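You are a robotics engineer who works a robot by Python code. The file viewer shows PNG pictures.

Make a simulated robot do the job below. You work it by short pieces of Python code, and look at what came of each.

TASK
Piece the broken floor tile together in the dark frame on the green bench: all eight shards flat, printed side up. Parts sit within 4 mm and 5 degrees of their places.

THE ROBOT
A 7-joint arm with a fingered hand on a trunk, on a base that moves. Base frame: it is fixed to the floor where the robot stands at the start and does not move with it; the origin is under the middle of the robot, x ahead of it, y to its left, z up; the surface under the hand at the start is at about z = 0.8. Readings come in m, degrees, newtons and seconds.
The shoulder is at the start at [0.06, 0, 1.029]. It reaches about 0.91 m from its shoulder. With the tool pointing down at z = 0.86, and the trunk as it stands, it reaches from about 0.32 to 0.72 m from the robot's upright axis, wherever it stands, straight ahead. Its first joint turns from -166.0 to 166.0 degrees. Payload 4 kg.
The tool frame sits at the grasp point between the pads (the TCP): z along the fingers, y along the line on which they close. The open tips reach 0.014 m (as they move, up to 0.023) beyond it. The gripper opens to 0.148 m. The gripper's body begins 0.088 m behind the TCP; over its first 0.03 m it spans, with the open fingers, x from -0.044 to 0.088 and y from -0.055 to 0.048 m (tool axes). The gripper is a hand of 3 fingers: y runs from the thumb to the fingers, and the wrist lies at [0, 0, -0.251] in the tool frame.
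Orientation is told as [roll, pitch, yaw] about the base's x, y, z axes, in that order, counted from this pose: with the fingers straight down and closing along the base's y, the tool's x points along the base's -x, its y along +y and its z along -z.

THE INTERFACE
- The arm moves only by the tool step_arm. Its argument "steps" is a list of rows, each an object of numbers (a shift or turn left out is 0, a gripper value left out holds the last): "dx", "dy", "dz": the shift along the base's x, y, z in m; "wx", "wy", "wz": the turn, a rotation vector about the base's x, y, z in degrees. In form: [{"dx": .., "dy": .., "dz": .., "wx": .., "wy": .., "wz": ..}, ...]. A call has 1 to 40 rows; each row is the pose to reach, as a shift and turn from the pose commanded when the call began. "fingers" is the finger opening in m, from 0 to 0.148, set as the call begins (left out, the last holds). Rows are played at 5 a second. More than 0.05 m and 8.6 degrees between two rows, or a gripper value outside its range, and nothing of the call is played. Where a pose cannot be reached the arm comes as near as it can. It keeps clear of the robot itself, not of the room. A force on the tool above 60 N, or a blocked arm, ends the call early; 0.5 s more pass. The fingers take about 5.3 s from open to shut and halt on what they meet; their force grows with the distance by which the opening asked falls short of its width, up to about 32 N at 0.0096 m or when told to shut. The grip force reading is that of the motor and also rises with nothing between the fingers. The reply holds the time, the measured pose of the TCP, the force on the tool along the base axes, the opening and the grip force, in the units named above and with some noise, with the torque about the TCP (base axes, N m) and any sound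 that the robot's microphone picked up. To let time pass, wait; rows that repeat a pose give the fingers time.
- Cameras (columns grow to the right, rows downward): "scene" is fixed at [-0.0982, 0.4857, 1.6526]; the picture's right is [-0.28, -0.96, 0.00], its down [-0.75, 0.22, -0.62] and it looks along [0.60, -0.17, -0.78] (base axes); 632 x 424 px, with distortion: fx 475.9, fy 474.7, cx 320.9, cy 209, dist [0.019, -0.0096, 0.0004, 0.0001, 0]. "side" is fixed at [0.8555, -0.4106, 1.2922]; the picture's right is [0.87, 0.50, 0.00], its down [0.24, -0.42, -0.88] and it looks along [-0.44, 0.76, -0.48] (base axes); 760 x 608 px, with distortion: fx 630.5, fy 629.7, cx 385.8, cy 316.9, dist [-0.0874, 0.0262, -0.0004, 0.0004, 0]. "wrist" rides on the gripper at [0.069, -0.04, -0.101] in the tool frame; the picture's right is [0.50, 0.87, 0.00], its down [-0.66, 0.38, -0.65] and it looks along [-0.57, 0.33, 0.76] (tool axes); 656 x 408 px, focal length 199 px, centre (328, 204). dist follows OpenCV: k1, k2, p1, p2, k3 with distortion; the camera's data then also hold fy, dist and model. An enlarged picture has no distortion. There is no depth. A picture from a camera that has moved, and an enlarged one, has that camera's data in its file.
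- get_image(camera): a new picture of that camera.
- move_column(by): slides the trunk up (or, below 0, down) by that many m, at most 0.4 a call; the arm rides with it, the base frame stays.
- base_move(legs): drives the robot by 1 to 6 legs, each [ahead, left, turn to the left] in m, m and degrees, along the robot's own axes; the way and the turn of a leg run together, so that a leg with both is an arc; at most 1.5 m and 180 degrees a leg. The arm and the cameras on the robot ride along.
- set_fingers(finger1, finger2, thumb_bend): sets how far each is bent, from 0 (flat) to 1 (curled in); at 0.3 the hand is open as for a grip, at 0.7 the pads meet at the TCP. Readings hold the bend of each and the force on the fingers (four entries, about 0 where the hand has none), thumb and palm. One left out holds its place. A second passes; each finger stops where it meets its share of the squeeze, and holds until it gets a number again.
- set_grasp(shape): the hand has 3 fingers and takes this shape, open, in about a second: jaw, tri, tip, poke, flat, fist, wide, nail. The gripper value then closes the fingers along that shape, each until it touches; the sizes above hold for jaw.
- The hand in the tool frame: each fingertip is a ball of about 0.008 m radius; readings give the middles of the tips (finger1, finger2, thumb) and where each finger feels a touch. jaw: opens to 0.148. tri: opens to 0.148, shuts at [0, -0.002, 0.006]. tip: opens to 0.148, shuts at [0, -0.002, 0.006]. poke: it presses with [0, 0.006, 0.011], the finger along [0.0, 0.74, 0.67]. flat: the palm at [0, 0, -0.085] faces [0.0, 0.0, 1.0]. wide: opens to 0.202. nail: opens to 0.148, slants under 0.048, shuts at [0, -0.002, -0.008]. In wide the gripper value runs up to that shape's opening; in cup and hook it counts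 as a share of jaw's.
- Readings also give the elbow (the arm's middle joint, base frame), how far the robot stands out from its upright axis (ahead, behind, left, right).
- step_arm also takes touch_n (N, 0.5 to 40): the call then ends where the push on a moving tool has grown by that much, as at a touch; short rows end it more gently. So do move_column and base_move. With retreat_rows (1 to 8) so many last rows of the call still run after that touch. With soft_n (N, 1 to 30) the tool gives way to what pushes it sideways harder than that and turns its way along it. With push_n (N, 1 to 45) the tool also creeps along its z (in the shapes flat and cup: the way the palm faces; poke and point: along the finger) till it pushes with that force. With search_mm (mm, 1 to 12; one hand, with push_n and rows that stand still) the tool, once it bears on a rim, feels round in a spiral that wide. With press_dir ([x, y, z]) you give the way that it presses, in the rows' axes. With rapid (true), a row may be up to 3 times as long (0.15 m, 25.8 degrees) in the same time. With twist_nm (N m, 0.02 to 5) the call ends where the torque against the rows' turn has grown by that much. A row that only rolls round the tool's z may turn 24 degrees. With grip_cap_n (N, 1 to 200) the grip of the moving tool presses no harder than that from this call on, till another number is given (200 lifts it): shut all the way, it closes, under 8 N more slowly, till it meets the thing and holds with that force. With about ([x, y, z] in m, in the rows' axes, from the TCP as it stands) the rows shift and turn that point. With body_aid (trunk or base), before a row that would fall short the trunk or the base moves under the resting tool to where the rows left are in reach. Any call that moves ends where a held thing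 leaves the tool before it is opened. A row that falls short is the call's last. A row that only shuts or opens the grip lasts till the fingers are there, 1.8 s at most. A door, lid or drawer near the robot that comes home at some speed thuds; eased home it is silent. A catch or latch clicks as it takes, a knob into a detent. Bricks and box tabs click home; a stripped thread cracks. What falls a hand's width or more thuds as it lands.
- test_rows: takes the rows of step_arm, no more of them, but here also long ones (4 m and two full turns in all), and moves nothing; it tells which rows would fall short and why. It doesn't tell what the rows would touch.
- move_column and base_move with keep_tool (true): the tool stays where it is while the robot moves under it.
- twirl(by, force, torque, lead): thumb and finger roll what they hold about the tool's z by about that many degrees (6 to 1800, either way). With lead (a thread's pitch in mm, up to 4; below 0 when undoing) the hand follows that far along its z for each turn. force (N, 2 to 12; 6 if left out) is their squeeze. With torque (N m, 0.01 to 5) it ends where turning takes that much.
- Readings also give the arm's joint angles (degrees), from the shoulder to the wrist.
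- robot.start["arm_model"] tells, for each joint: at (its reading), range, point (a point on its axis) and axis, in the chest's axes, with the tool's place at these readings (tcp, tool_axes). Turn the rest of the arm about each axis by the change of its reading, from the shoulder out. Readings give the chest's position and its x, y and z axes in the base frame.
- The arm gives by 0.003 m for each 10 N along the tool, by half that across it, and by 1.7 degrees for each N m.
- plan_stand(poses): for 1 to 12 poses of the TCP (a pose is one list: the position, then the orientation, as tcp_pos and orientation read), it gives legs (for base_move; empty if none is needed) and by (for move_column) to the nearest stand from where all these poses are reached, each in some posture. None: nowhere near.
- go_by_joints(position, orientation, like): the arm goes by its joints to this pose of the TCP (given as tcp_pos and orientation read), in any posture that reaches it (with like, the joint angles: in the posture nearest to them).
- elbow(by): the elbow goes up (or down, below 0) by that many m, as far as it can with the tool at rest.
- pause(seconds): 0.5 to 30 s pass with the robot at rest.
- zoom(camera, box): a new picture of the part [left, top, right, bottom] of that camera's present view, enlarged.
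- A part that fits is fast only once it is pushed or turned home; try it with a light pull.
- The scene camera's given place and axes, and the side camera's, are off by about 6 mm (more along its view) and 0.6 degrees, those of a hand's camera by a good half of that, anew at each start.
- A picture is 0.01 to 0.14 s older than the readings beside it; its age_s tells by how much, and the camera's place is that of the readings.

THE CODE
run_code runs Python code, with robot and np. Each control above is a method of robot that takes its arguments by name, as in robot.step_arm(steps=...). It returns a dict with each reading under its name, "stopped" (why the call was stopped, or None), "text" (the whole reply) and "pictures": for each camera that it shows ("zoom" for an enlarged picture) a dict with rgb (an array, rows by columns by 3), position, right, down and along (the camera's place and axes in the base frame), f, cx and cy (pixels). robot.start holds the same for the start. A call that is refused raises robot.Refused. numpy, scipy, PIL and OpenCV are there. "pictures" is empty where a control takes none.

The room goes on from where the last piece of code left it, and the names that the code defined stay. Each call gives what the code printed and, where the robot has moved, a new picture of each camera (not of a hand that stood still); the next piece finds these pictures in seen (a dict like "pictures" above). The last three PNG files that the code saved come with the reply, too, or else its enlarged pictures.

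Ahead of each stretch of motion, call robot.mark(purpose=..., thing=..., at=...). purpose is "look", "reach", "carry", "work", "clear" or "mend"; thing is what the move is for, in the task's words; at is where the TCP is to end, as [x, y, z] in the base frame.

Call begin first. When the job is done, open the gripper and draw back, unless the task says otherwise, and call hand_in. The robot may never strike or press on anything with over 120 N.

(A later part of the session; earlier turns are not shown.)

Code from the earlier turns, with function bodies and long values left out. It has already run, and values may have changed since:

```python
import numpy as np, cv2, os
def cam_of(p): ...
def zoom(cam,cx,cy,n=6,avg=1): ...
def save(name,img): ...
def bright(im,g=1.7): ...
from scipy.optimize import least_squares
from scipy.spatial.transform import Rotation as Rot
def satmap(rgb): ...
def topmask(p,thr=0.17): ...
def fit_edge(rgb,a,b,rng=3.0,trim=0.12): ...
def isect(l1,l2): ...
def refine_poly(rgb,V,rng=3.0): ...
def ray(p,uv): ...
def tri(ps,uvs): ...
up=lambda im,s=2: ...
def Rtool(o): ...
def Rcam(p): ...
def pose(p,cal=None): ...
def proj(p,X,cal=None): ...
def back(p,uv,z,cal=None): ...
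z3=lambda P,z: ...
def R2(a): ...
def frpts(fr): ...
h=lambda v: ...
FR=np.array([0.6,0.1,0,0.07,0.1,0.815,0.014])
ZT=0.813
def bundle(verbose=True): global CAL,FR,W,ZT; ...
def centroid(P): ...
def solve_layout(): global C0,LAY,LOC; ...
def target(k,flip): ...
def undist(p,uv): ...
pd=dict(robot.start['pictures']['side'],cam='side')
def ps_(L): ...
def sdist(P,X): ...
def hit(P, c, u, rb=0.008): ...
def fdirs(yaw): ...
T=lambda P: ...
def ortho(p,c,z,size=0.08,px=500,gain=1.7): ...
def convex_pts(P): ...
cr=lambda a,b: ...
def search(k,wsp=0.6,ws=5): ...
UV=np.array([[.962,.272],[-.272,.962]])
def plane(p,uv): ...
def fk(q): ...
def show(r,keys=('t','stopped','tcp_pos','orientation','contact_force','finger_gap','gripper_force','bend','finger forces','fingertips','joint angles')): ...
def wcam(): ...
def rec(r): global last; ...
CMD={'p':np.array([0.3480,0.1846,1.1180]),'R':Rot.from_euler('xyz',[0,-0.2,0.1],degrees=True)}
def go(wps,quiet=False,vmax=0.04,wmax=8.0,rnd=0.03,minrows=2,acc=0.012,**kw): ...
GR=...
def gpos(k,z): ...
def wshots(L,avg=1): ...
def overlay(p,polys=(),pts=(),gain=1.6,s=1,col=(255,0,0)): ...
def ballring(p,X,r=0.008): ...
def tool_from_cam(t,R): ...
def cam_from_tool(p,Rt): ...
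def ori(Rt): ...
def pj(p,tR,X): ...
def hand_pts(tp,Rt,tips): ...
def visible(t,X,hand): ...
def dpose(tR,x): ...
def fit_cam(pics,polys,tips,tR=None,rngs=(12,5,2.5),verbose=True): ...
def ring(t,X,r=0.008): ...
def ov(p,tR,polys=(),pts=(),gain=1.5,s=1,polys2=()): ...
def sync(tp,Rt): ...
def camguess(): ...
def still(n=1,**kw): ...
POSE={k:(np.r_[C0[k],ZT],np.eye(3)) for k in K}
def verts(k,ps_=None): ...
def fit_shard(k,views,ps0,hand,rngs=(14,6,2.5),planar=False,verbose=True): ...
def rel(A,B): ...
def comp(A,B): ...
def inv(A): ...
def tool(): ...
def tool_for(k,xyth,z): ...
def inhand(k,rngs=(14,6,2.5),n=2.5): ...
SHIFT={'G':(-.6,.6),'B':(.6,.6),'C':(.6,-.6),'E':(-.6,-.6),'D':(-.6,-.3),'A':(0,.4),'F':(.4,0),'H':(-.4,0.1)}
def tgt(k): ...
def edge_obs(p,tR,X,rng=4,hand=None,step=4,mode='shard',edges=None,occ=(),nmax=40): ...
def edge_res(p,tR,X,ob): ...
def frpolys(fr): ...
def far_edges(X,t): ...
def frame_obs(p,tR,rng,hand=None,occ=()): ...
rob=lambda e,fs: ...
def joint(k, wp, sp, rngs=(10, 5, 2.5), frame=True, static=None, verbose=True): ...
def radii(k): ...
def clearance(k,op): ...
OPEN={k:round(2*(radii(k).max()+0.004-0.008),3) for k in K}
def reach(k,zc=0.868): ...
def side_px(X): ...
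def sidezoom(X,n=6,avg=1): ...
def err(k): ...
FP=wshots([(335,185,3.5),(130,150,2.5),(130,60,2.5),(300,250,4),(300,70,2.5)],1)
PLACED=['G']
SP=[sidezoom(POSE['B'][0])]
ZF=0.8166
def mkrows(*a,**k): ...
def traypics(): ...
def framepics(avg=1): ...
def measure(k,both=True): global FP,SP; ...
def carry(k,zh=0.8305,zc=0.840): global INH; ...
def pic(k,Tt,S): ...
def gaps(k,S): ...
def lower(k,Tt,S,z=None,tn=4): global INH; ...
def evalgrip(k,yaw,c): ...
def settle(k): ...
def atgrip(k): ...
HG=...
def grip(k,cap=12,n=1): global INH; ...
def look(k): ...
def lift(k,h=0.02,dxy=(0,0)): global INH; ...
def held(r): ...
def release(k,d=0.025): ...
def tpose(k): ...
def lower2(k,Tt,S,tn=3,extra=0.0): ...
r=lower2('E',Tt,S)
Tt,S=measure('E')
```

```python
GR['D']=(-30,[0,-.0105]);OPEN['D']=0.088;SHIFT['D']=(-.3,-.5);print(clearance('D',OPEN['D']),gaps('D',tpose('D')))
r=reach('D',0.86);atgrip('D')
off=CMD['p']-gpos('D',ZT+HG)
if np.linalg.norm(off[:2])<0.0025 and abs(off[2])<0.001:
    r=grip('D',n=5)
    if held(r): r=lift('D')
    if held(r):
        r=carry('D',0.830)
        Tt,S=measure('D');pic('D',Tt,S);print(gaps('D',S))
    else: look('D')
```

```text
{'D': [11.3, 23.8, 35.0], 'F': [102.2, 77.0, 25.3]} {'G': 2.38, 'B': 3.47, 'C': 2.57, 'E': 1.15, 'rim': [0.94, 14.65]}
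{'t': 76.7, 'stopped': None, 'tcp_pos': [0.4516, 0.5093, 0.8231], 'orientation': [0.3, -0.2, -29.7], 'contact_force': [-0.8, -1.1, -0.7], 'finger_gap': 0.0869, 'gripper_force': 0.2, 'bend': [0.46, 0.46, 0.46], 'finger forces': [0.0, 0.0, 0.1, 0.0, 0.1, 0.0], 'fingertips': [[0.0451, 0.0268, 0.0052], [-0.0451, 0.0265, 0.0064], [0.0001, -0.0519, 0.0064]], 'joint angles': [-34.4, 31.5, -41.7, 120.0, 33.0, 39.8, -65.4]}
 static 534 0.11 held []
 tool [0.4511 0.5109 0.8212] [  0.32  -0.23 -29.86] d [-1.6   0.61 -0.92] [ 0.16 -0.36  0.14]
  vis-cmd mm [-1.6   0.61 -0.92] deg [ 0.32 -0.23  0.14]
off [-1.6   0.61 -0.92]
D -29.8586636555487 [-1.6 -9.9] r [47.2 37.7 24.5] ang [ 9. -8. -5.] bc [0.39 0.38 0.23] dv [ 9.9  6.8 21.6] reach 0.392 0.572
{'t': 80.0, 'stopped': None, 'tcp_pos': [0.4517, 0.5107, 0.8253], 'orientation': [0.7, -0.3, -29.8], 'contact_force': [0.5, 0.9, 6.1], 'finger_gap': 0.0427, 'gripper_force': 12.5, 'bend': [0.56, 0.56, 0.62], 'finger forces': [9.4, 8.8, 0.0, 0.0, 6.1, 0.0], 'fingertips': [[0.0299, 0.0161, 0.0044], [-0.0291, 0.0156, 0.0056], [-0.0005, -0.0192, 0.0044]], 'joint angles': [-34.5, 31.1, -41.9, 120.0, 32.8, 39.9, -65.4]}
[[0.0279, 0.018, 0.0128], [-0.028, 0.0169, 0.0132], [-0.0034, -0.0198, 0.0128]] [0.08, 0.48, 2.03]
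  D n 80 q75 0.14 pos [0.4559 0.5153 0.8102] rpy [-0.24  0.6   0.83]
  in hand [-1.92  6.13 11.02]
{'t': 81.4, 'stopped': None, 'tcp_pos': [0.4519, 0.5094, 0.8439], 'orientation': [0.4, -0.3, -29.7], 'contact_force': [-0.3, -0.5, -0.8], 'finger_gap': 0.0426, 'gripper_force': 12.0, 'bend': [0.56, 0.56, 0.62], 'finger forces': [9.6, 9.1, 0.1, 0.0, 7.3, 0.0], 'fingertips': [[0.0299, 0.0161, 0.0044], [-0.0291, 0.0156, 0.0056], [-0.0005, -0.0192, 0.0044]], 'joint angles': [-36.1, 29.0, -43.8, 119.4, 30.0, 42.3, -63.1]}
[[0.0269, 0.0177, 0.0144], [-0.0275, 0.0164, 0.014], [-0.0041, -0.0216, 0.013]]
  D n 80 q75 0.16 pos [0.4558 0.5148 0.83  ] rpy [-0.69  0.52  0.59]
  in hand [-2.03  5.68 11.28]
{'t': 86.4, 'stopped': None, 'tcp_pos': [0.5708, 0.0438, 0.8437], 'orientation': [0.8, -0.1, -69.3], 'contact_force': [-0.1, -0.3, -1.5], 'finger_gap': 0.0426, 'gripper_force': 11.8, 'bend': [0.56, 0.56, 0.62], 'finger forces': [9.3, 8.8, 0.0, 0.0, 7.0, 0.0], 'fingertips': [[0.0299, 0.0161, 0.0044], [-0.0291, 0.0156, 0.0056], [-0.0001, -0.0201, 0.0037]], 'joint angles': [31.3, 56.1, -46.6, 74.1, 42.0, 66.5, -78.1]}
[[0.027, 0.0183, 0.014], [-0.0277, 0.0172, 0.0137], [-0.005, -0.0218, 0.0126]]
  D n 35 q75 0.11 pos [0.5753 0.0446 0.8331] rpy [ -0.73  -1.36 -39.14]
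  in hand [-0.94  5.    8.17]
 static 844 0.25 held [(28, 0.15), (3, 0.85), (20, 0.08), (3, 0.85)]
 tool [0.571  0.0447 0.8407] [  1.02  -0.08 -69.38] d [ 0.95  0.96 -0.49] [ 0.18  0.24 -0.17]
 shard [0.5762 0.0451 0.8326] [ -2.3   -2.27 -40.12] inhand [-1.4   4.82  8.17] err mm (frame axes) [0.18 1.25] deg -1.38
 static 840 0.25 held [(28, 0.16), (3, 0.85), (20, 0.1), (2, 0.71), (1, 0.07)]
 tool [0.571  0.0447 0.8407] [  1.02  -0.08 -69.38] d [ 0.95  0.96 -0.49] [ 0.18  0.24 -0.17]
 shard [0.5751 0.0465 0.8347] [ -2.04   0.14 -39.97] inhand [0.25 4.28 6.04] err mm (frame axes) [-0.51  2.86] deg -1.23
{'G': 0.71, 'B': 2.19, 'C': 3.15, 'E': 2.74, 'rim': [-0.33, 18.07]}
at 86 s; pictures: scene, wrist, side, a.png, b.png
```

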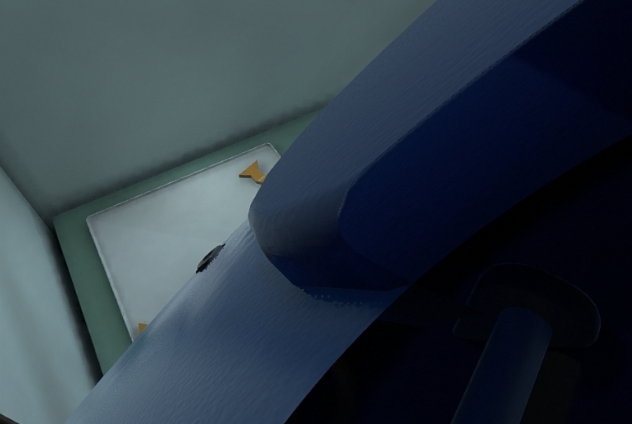

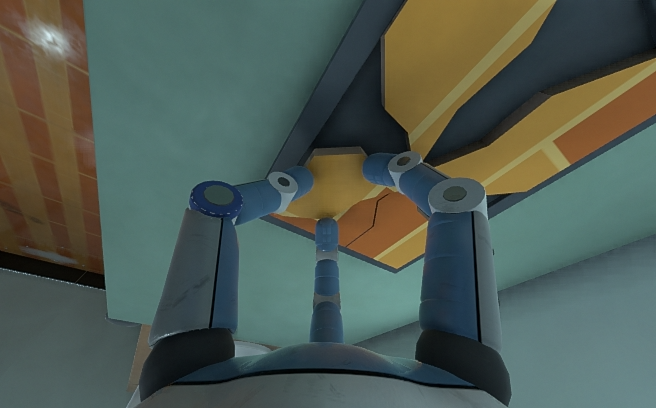

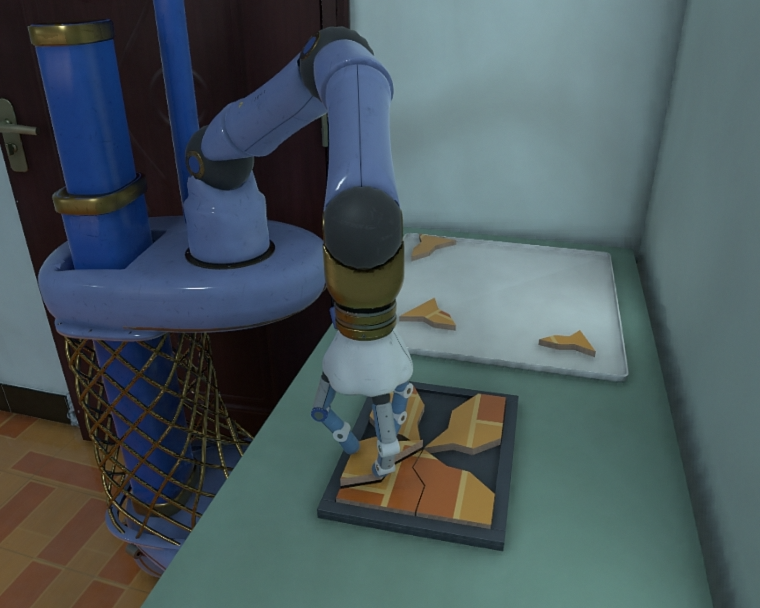

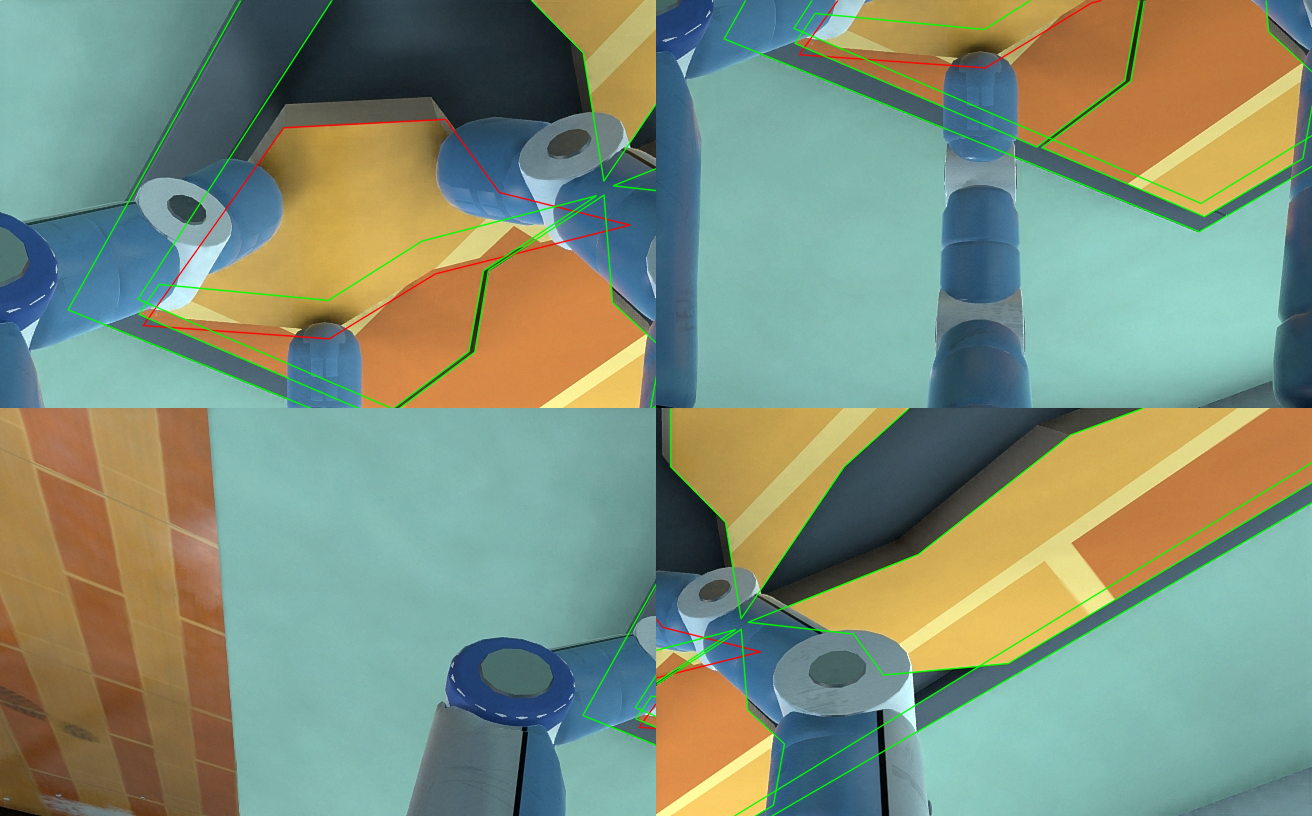

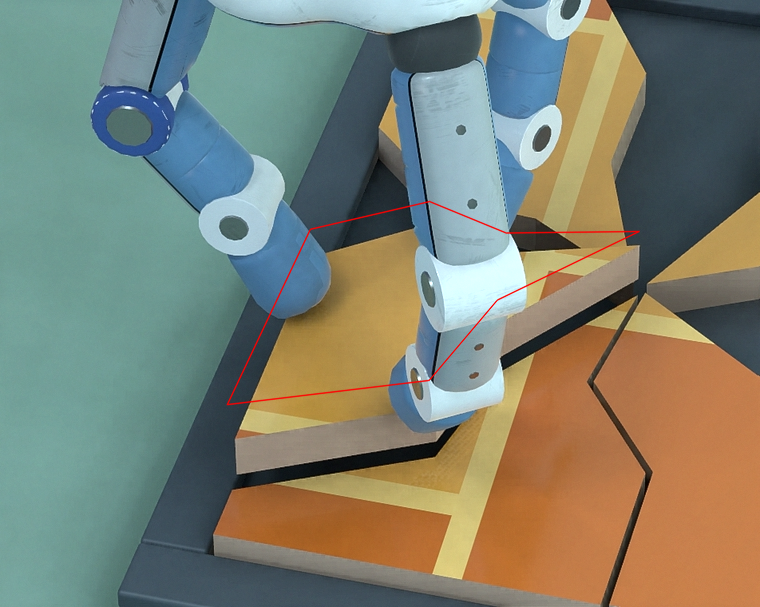

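```python
t=tgt('D');INH=rel(tool(),(np.r_[t[:2],0.830],tpose('D')[1]));print(INH[0])
def joint(k,wp,sp,rngs=(10,5,2.5),frame=True,static=None,verbose=True,free=False):
    T0=tool();S0=comp(T0,INH) if k else T0;x=np.zeros(12);static=PLACED if static is None else static
    if free: S0=(np.r_[S0[0][:2],ZF],Rot.from_euler('z',Rot.from_matrix(S0[1]).as_euler('xyz')[2]).as_matrix())
    pr=np.r_[[.001]*3,[.003]*3,[.002,.002,.001,.01,.01,.03] if free else [.0002,.0002,.0002,.003,.003,.003]]
    def Sof(x): return dpose(S0 if free else comp(dpose(T0,x[:6]),INH),x[6:])
    for rng in rngs:
        Tt=dpose(T0,x[:6]);tR=cam_from_tool(*Tt);hand=hand_pts(*Tt,last['fingertips']);ob=[];oh=[]
        occ=[verts(k,Sof(x))] if k else []
        for p in wp:
            if frame: ob+=[(p,frpolys(FR)[j],o,(1,.5)[j]) for j,o in frame_obs(p,tR,rng,hand,occ+[verts(q) for q in PLACED]) if len(o[0]) and (j==0 or rng<3)]
            for q in static:
                o=edge_obs(p,tR,verts(q),rng,hand,occ=occ)
                if len(o[0]): ob.append((p,verts(q),o,1))
        if k:
            for p in wp+sp:
                o=edge_obs(p,tR if p['cam']=='wrist' else pose(p),occ[0],rng if (free or p['cam']!='wrist') else min(rng,3),(hand[0],hand[1]*.9))
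                if len(o[0]): oh.append((p,o))
        fs=max(rng/5,.5)
        def res(x,det=False):
            tR=cam_from_tool(*dpose(T0,x[:6]));X=verts(k,Sof(x)) if k else None
            a=[w*rob(edge_res(p,tR,P,o),fs) for p,P,o,w in ob];b=[rob(edge_res(p,tR if p['cam']=='wrist' else pose(p),X,o),fs) for p,o in oh]
            return (a,b) if det else np.concatenate(a+b+[x/pr*fs])
        x=least_squares(res,x,x_scale=.001,max_nfev=25).x
    Tt=dpose(T0,x[:6]);S=Sof(x)
    if verbose:
        a,b=res(x,True);a=np.concatenate(a);print(' static',len(a),np.quantile(abs(a),.75).round(2),'held',[(len(q),float(np.quantile(abs(q),.75).round(2))) for q in b])
        print(' tool',Tt[0].round(4),ori(Tt[1]).round(2),'d',(x[:3]*1000).round(2),np.degrees(x[3:6]).round(2))
        if k:
            e=Rot.from_matrix(S[1]).as_euler('xyz',degrees=True);t=tgt(k)
            print(' shard',S[0].round(4),e.round(2),'inhand',(rel(Tt,S)[0]*1000).round(2),'err mm (frame axes)',(R2(-FR[2])@(S[0][:2]-t[:2])*1000).round(2),'deg',round((e[2]-np.degrees(t[2])+180)%360-180,2))
    return Tt,S
def measure(k,free=False):
    global FP,SP
    FP=framepics();SP=[sidezoom(comp(tool(),INH)[0],n=5)]
    return joint(k,FP,SP,free=free)
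def settle(k):
    r=release(k);Tt,S=measure(k,True);sync(*Tt)
    e=Rot.from_matrix(S[1]).as_euler('xyz',degrees=True);POSE[k]=S
    ok=abs(S[0][2]-ZF)<0.0008 and np.abs(e[:2]).max()<1
    pic(k,Tt,S)
    if ok: PLACED.append(k)
    print(k,'flat' if ok else 'NOT FLAT',err(k),gaps(k,S));return ok
def carry(k,zh=0.8305,zc=0.840):
    p1,o1=tool_for(k,tgt(k),zh);zz=p1[2]-zh+zc
    r=go([(np.r_[CMD['p'][:2]+(p1[:2]-CMD['p'][:2])*.08,zz],CMD['o']+(o1-CMD['o'])*.08),(np.r_[p1[:2],zz],o1),(p1,o1)],vmax=0.03,acc=0.005,wmax=7.5);print(r.get('touch'));return r
Tt,S=measure('D');pic('D',Tt,S);print(gaps('D',S))
```

```text
[-0.00203005  0.0056806   0.01127643]
 static 849 0.25 held [(26, 0.27), (20, 0.09), (3, 0.71), (89, 0.13)]
 tool [0.571  0.0447 0.8407] [  1.02  -0.08 -69.38] d [ 0.94  0.96 -0.48] [ 0.18  0.24 -0.17]
 shard [0.5771 0.0447 0.8296] [ 1.400e-01  2.000e-02 -3.893e+01] inhand [-2.12  5.5  11.12] err mm (frame axes) [0.95 0.58] deg -0.18
{'G': 2.3, 'B': 2.49, 'C': 1.67, 'E': 0.77, 'rim': [1.93, 15.31]}
at 86 s; pictures: a.png, b.png
```

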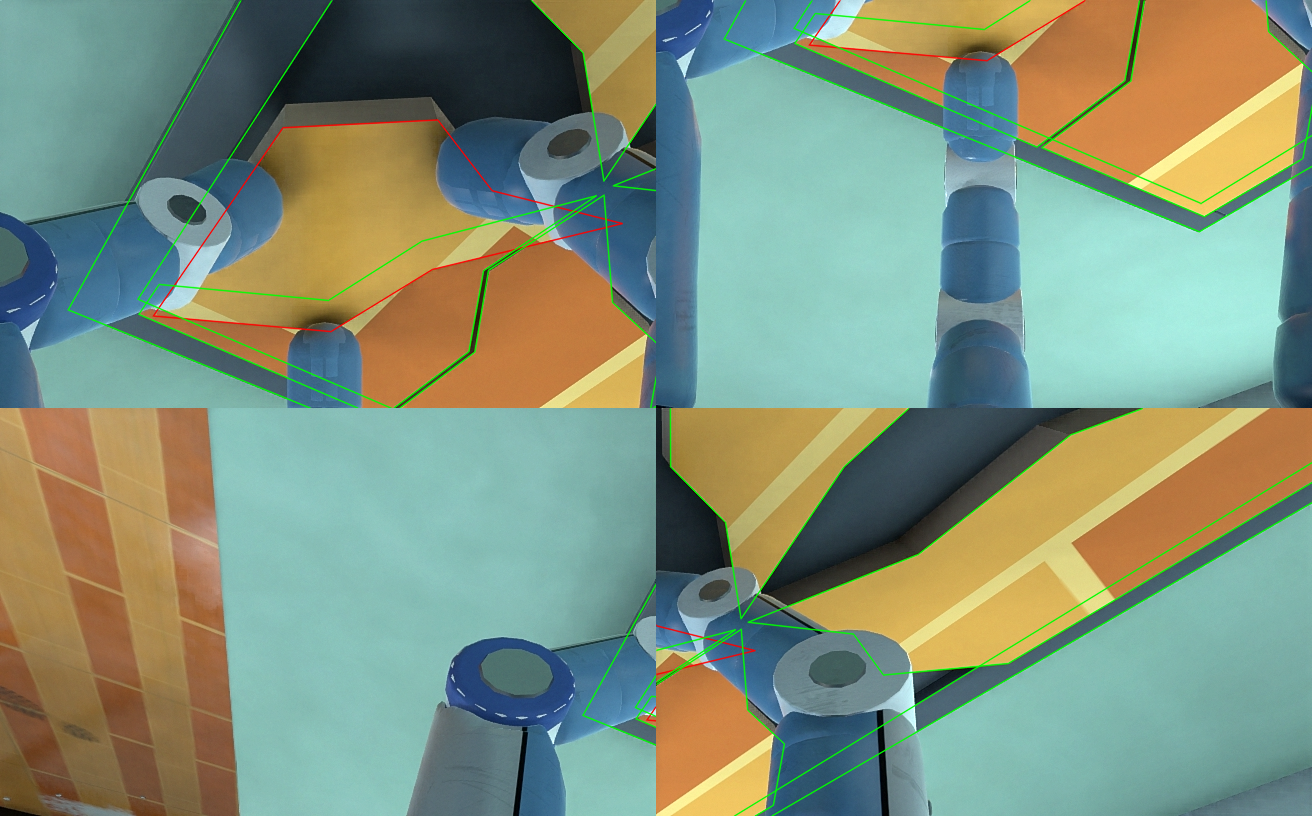

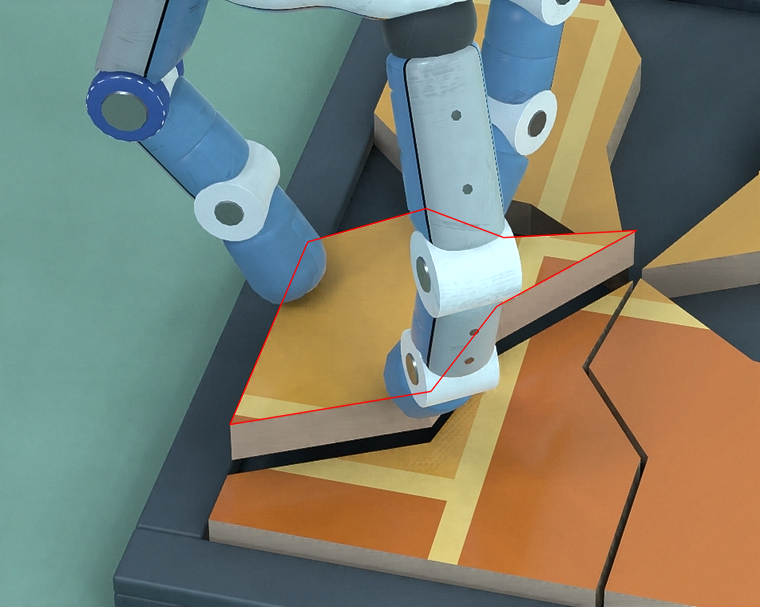

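```python
r=lower2('D',Tt,S,extra=-0.0004);print(r.get('touch'))
Tt,S=measure('D');pic('D',Tt,S);g_=gaps('D',S);print(g_)
def seated(k,r,S):
    g_=gaps(k,S);e=Rot.from_matrix(S[1]).as_euler('xyz',degrees=True)
    return r['stopped'] is None and S[0][2]<ZF+0.0039 and np.abs(e[:2]).max()<0.7 and min(g_['rim'])>-0.1
if seated('D',r,S):
    sync(*Tt);INH=rel(Tt,S);ok=settle('D')
```

```text
vis-cmd mm [ 0.94  0.96 -0.48] deg [-0.16  0.25 -0.17]
{'t': 87.5, 'stopped': None, 'tcp_pos': [0.5697, 0.0441, 0.8342], 'orientation': [0.8, 0.0, -69.3], 'contact_force': [0.6, -0.4, -0.7], 'finger_gap': 0.0426, 'gripper_force': 12.1, 'bend': [0.56, 0.56, 0.62], 'finger forces': [9.3, 8.7, 0.1, 0.0, 7.0, 0.0], 'fingertips': [[0.0299, 0.0161, 0.0044], [-0.0291, 0.0156, 0.0056], [-0.0001, -0.0201, 0.0037]], 'joint angles': [31.6, 56.7, -46.0, 74.5, 42.3, 65.4, -78.4]}
[[0.0268, 0.0181, 0.0139], [-0.0279, 0.017, 0.0153], [-0.0051, -0.0209, 0.0127]]
 static 790 0.28 held [(24, 0.12), (1, 0.87), (20, 0.08), (97, 0.11)]
 tool [0.5702 0.0439 0.8316] [ 1.010e+00 -5.000e-02 -6.939e+01] d [-0.13  0.03  0.86] [ 0.14 -0.05 -0.19]
 shard [0.5762 0.0439 0.8205] [  0.19   0.   -38.95] inhand [-2.14  5.47 11.13] err mm (frame axes) [-0.13  0.05] deg -0.21
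{'G': 2.5, 'B': 3.56, 'C': 2.55, 'E': 1.41, 'rim': [0.83, 14.79]}
at 88 s; pictures: scene, wrist, side, a.png, b.png
```

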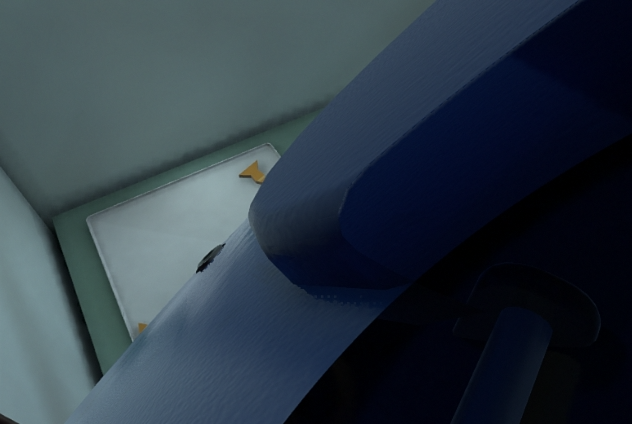

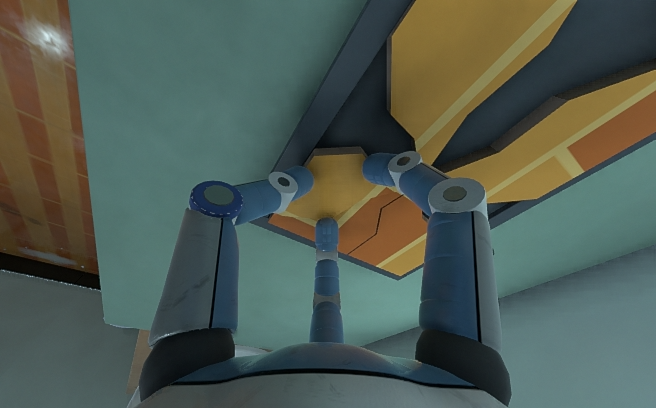

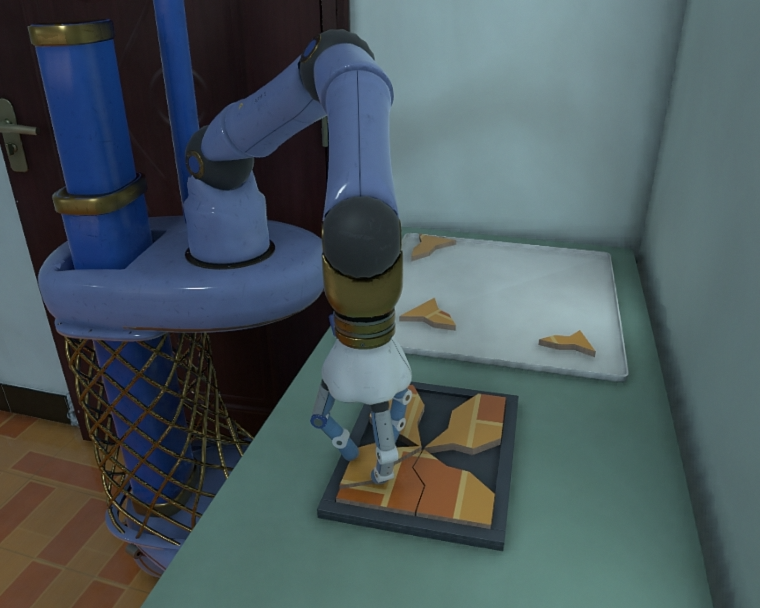

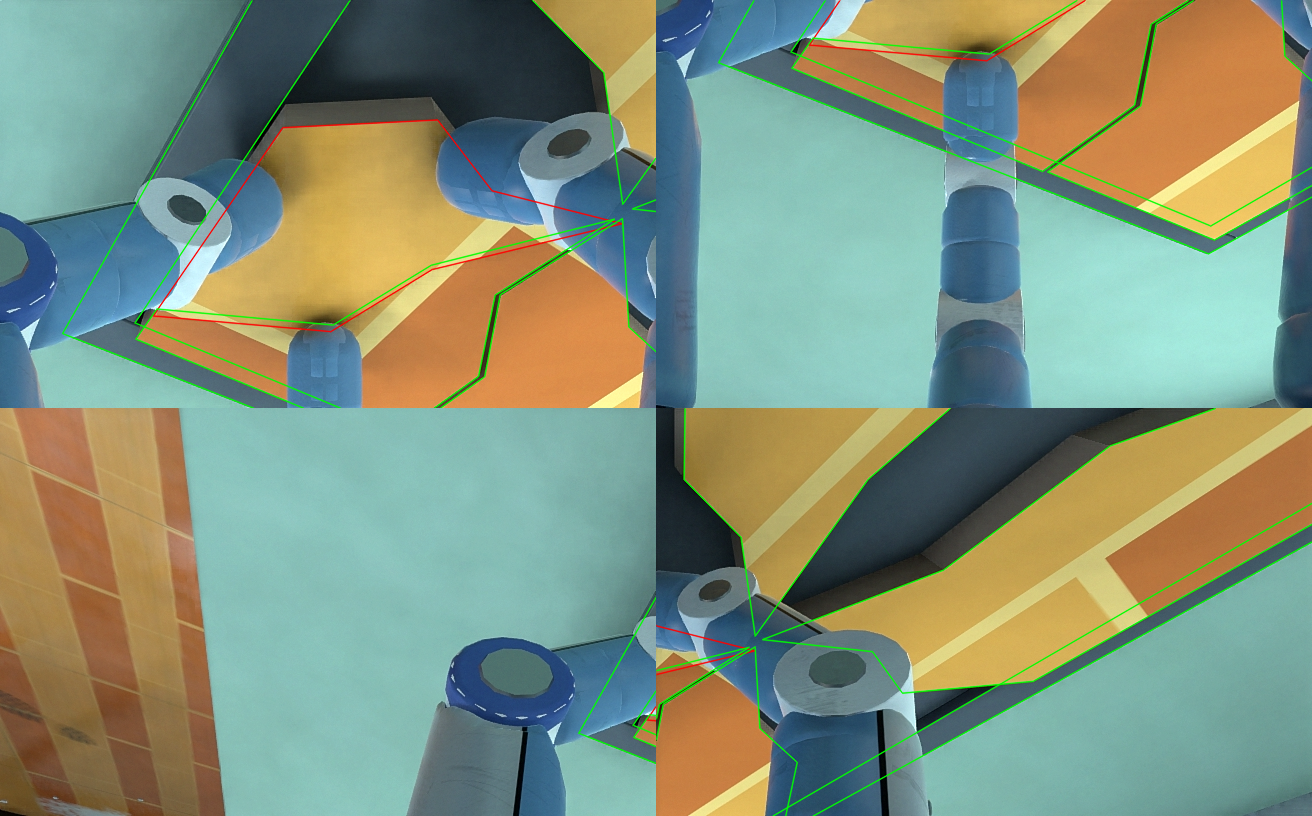

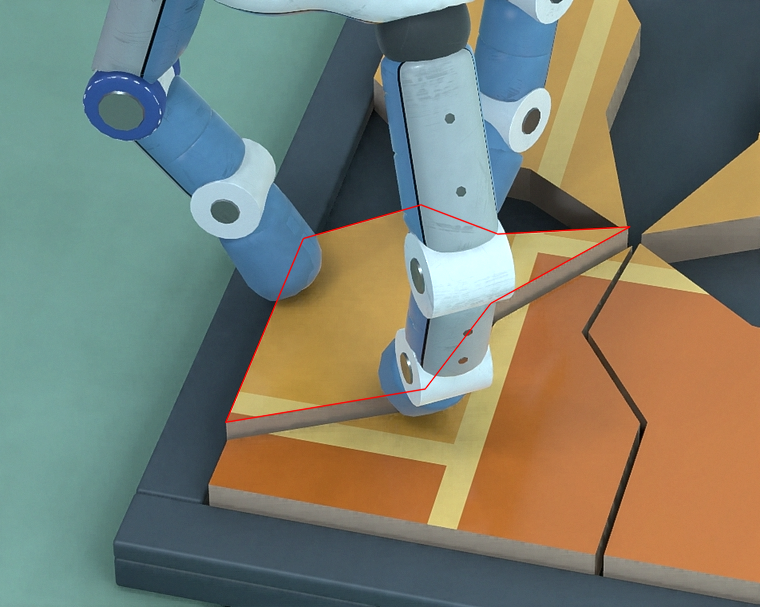

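```python
sync(*Tt);INH=rel(Tt,S);ok=settle('D')
def best_shift(k):
    from scipy.optimize import minimize
    def f(s):
        SHIFT[k]=tuple(s);g_=gaps(k,tpose(k));v=np.array([x for q,x in g_.items() if q!='rim']+g_['rim']);return np.log(np.exp(-6*v).sum())
    so=minimize(f,[0,0],method='Nelder-Mead',options=dict(initial_simplex=[[0,0],[.5,0],[0,.5]],xatol=.03,fatol=.02));SHIFT[k]=tuple(so.x.round(2));print(k,SHIFT[k],gaps(k,tpose(k)))
for k in 'AFH': best_shift(k)
for k,L in (('H',[(-118,[.011,.006]),(-118,[.0135,.007]),(-116,[.015,.008])]),('F',[(16,[-.0135,.0045]),(17,[-.016,.005]),(17,[-.018,.0055])]),('A',[(-56,[-.001,.019]),(-56,[.002,.017]),(-56,[.001,.016])])):
    for a_ in L: evalgrip(k,*a_)
```

```text
vis-cmd mm [-0.13  0.03  0.86] deg [ 0.1   0.11 -0.19]
{'t': 88.7, 'stopped': None, 'tcp_pos': [0.5698, 0.044, 0.8341], 'orientation': [0.8, -0.1, -69.3], 'contact_force': [-0.5, -0.1, -0.2], 'finger_gap': 0.0441, 'gripper_force': 0.0, 'bend': [0.53, 0.53, 0.59], 'finger forces': [0.0, 0.1, 0.0, 0.1, 0.0, 0.0], 'fingertips': [[0.0339, 0.0198, 0.005], [-0.034, 0.0199, 0.0059], [0.0001, -0.0282, 0.0064]], 'joint angles': [31.6, 56.7, -46.0, 74.5, 42.3, 65.4, -78.4]}
 static 989 0.29 held [(114, 0.27), (48, 0.28), (27, 0.13), (6, 0.15), (113, 0.24)]
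 tool [0.5703 0.0439 0.8316] [  0.99  -0.08 -69.37] d [0.11 0.   0.  ] [-0.04  0.01  0.02]
 shard [0.5758 0.0436 0.8166] [ 1.000e-01  3.000e-02 -3.911e+01] inhand [-2.18  4.85 15.04] err mm (frame axes) [-0.58 -0.07] deg -0.36
  vis-cmd mm [0.11 0.   0.  ] deg [-0.02 -0.03  0.02]
D flat ([-0.88, -0.57], np.float64(-0.36)) {'G': 2.67, 'B': 3.97, 'C': 2.84, 'E': 1.61, 'rim': [0.26, 14.74]}
A (np.float64(-0.75), np.float64(-0.02)) {'G': 0.99, 'B': 1.03, 'C': 3.03, 'E': 3.46, 'D': 2.54, 'rim': [38.52, 0.97]}
F (np.float64(0.26), np.float64(0.3)) {'G': 3.19, 'B': 1.07, 'C': 0.98, 'E': 2.91, 'D': 3.17, 'rim': [1.1, 45.85]}
H (np.float64(-0.64), np.float64(-0.52)) {'G': 0.71, 'B': 3.2, 'C': 3.21, 'E': 2.79, 'D': 0.68, 'rim': [0.65, 77.12]}
H -118 [11.  6.] r [21.  23.5 24.8] ang [  3. -12.  10.] bc [-0.21  0.6   0.61] dv [25.3  2.7  4. ] reach 0.615 0.531
H -118 [13.5  7. ] r [18.4 24.9 26.9] ang [  3. -12.  10.] bc [-0.32  0.66  0.66] dv [25.1  5.3  6.1] reach 0.618 0.528
H -116 [15.  8.] r [16.5 26.4 27.9] ang [  1. -14.   8.] bc [-0.4   0.68  0.73] dv [25.3  7.5  7. ] reach 0.619 0.527
F 16 [-13.5   4.5] r [23.4 31.6 32.5] ang [  1. -12.  12.] bc [-0.08  0.52  0.56] dv [34.5  2.6  3.4] reach 0.367 0.638
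F 17 [-16.   5.] r [20.9 33.5 34. ] ang [  0. -13.  11.] bc [-0.15  0.55  0.6 ] dv [34.7  5.3  5.3] reach 0.365 0.64
F 17 [-18.    5.5] r [18.8 34.9 35.4] ang [  0. -13.  11.] bc [-0.21  0.58  0.63] dv [34.7  7.1  7.1] reach 0.363 0.642
A -56 [-1. 19.] r [31.7 31.8 31.4] ang [ 1. -2. -1.] bc [-0.2   0.59  0.61] dv [39.9  9.2  5.3] reach 0.412 0.523
A -56 [ 2. 17.] r [33.9 28.2 33.1] ang [  1.  -2. -32.] bc [-0.15  0.55  0.59] dv [40.   8.8  1.9] reach 0.412 0.526
A -56 [ 1. 16.] r [34.9 28.6 31.9] ang [  1.  -2. -32.] bc [-0.13  0.55  0.58] dv [41.1  7.4  1.7] reach 0.41 0.526
at 89 s; pictures: scene, wrist, side, a.png, b.png
```

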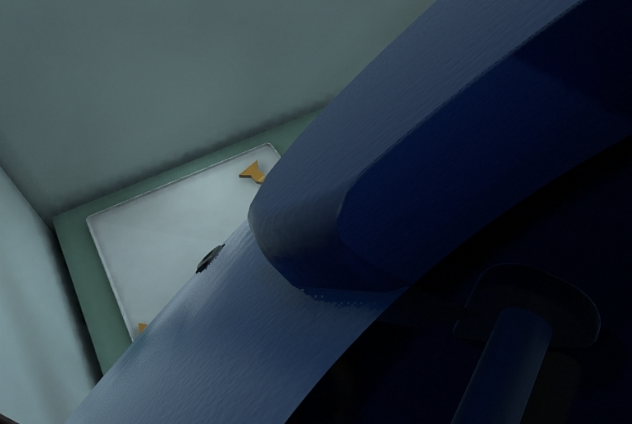

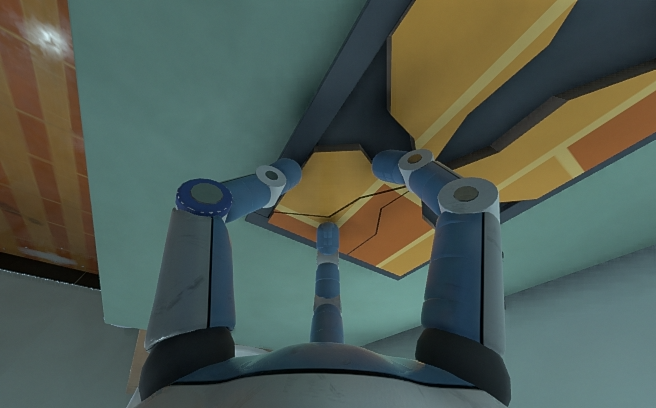

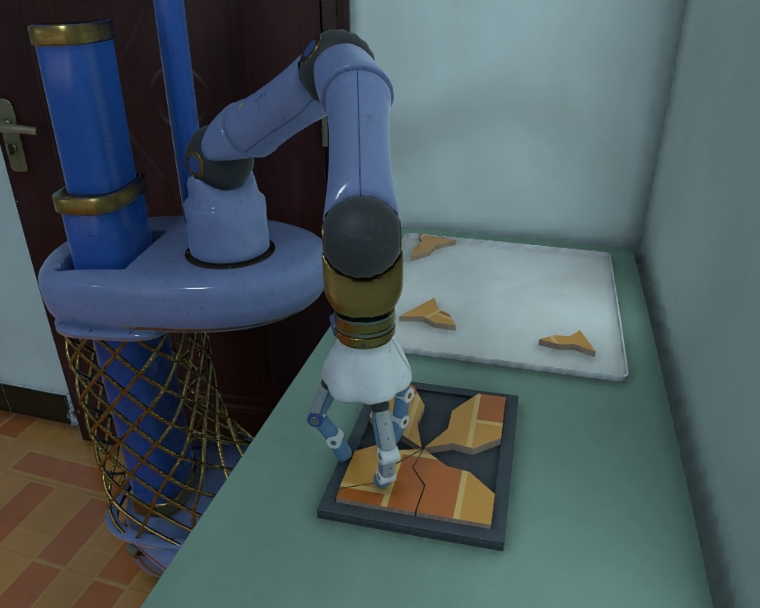

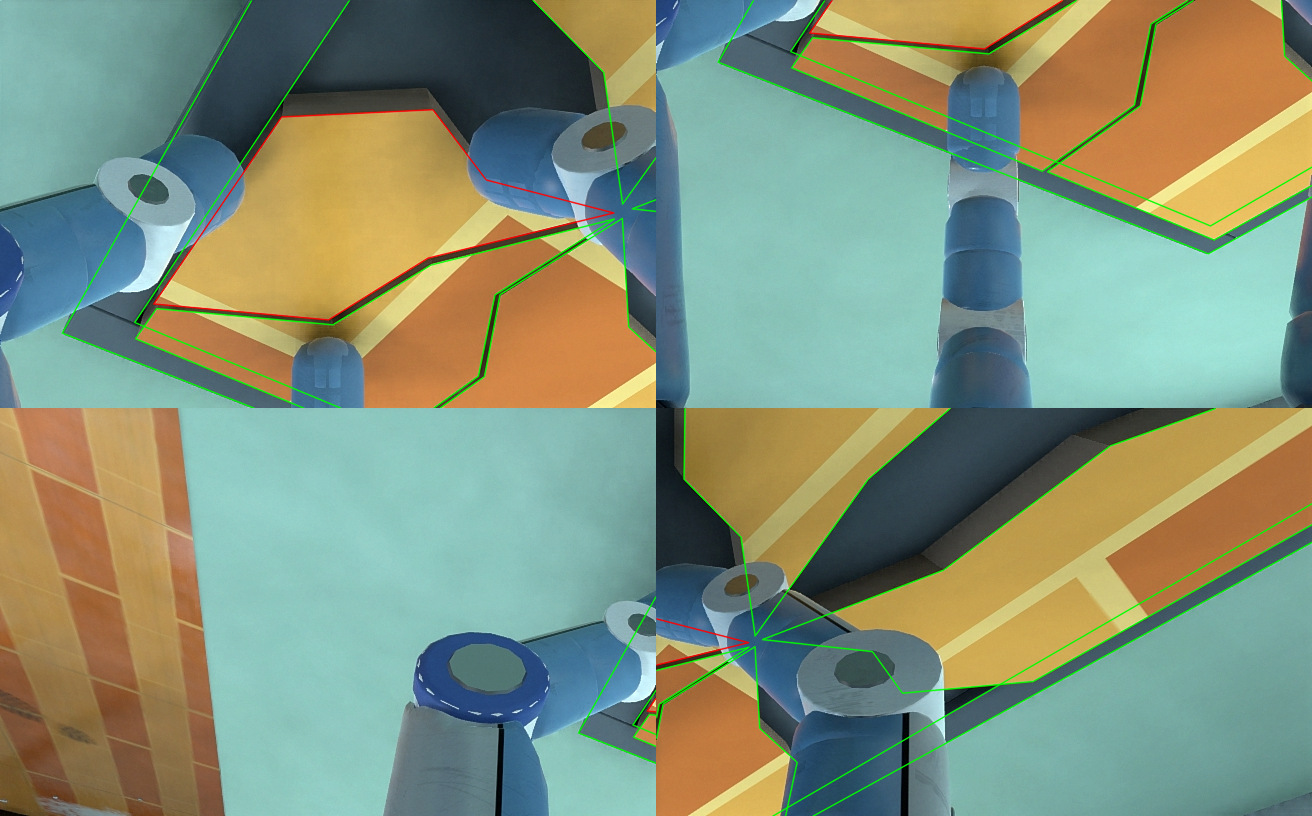

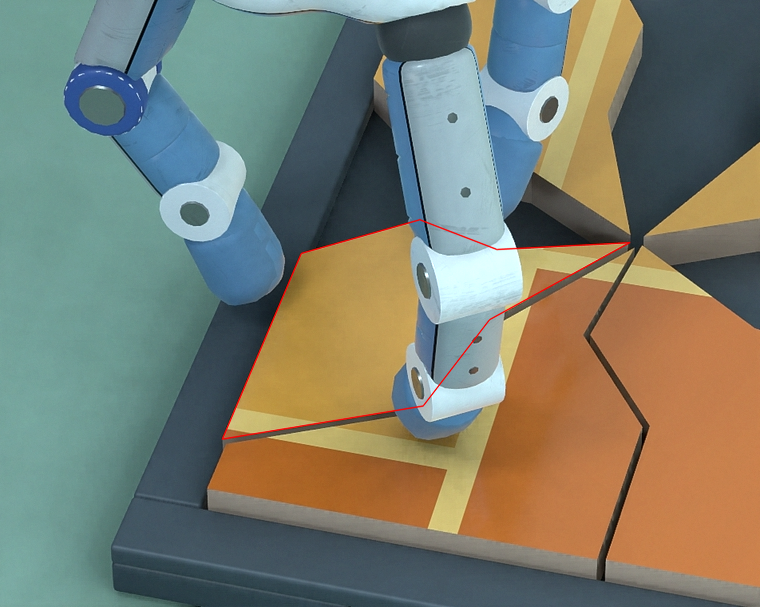

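```python
print('back edge u',back(pd,undist(pd,[(636,253),(662,362),(690,490),(713,600)]),0.799)[:,:2]@UV.T)
GR['A']=(-56,[-.0005,.0195]);evalgrip('A',*GR['A']);OPEN['A']=0.040
g_=gpos('A',ZT+0.011);o=[0,0,-56]
robot.mark(purpose='reach',thing='shard A',at=g_.tolist())
r=go([(np.r_[CMD['p'][:2],.86],CMD['o']),(np.r_[g_[:2],.86],o),(gpos('A',ZT+0.021),o)],fingers=OPEN['A'],rnd=0.02,acc=0.008)
atgrip('A')
p=zoom('wrist',345,175,n=2.5,avg=2)
def ortho2(p,tR,c,z,size=0.12,px=900,gain=1.8):
    g=(np.arange(px)+.5)/px*size-size/2;X,Y=np.meshgrid(c[0]+g,c[1]-g)
    uv=pj(p,tR,np.c_[X.ravel(),Y.ravel(),np.full(X.size,z)]).reshape(px,px,2).astype(np.float32)
    return cv2.remap(bright(p['rgb'],gain),uv[...,0],uv[...,1],cv2.INTER_CUBIC)
p=zoom('wrist',345,175,n=1.8,avg=2)
im=ortho2(p,camguess(),g_,0.811);T=lambda P:np.round((np.atleast_2d(P)[:,:2]-g_[:2])*[7500,-7500]+450).astype(np.int32)
cv2.polylines(im,[T(verts('A'))],True,(255,0,0),1)
for x in CMD['p']+np.array(last['fingertips'])@Rtool(CMD['o']).T: cv2.circle(im,tuple(T(x)[0].tolist()),4,(0,255,0),-1)
rimA=np.array([[0.33+(x-400)*.0002,0.70-(y-400)*.0002] for x,y in ((210,338),(800,172))]);cv2.polylines(im,[T(rimA)],False,(0,0,255),1)
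save('c.png',im)
```

```text
back edge u [[ 0.92010166  0.64573134]
 [ 0.91727305  0.2174287 ]
 [ 0.91447908 -0.05516778]
 [ 0.91307091 -0.20223323]]
A -56 [-0.5 19.5] r [31.2 31.6 32.1] ang [ 1. -2. -1.] bc [-0.22  0.59  0.62] dv [40.4  9.9  5.4] reach 0.412 0.523
{'t': 94.0, 'stopped': None, 'tcp_pos': [0.335, 0.6853, 0.8367], 'orientation': [-0.3, -0.3, -55.9], 'contact_force': [-0.2, -0.3, -0.7], 'finger_gap': 0.0401, 'gripper_force': 0.2, 'bend': [0.59, 0.59, 0.59], 'finger forces': [0.0, 0.1, 0.1, 0.0, 0.0, 0.0], 'fingertips': [[0.0244, 0.0138, 0.0054], [-0.024, 0.0149, 0.0055], [0.0001, -0.0282, 0.0064]], 'joint angles': [-69.9, 36.2, -49.8, 114.7, 37.8, 47.1, -12.0]}
 static 203 0.14 held []
 tool [0.3327 0.6881 0.8337] [ -0.29  -0.25 -55.96] d [ 0.15 -0.79  0.07] [-0.37  0.1   0.04]
  vis-cmd mm [ 0.15 -0.79  0.07] deg [-0.29 -0.25  0.04]
off [ 0.15 -0.79 11.57]
A -55.956855952091736 [-0.3 18.7] r [32.1 31.  31.8] ang [ 1. -2. -1.] bc [-0.19  0.58  0.61] dv [40.6  9.3  4.6] reach 0.412 0.523
at 94 s; pictures: scene, wrist, side, a.png, b.png, c.png
```

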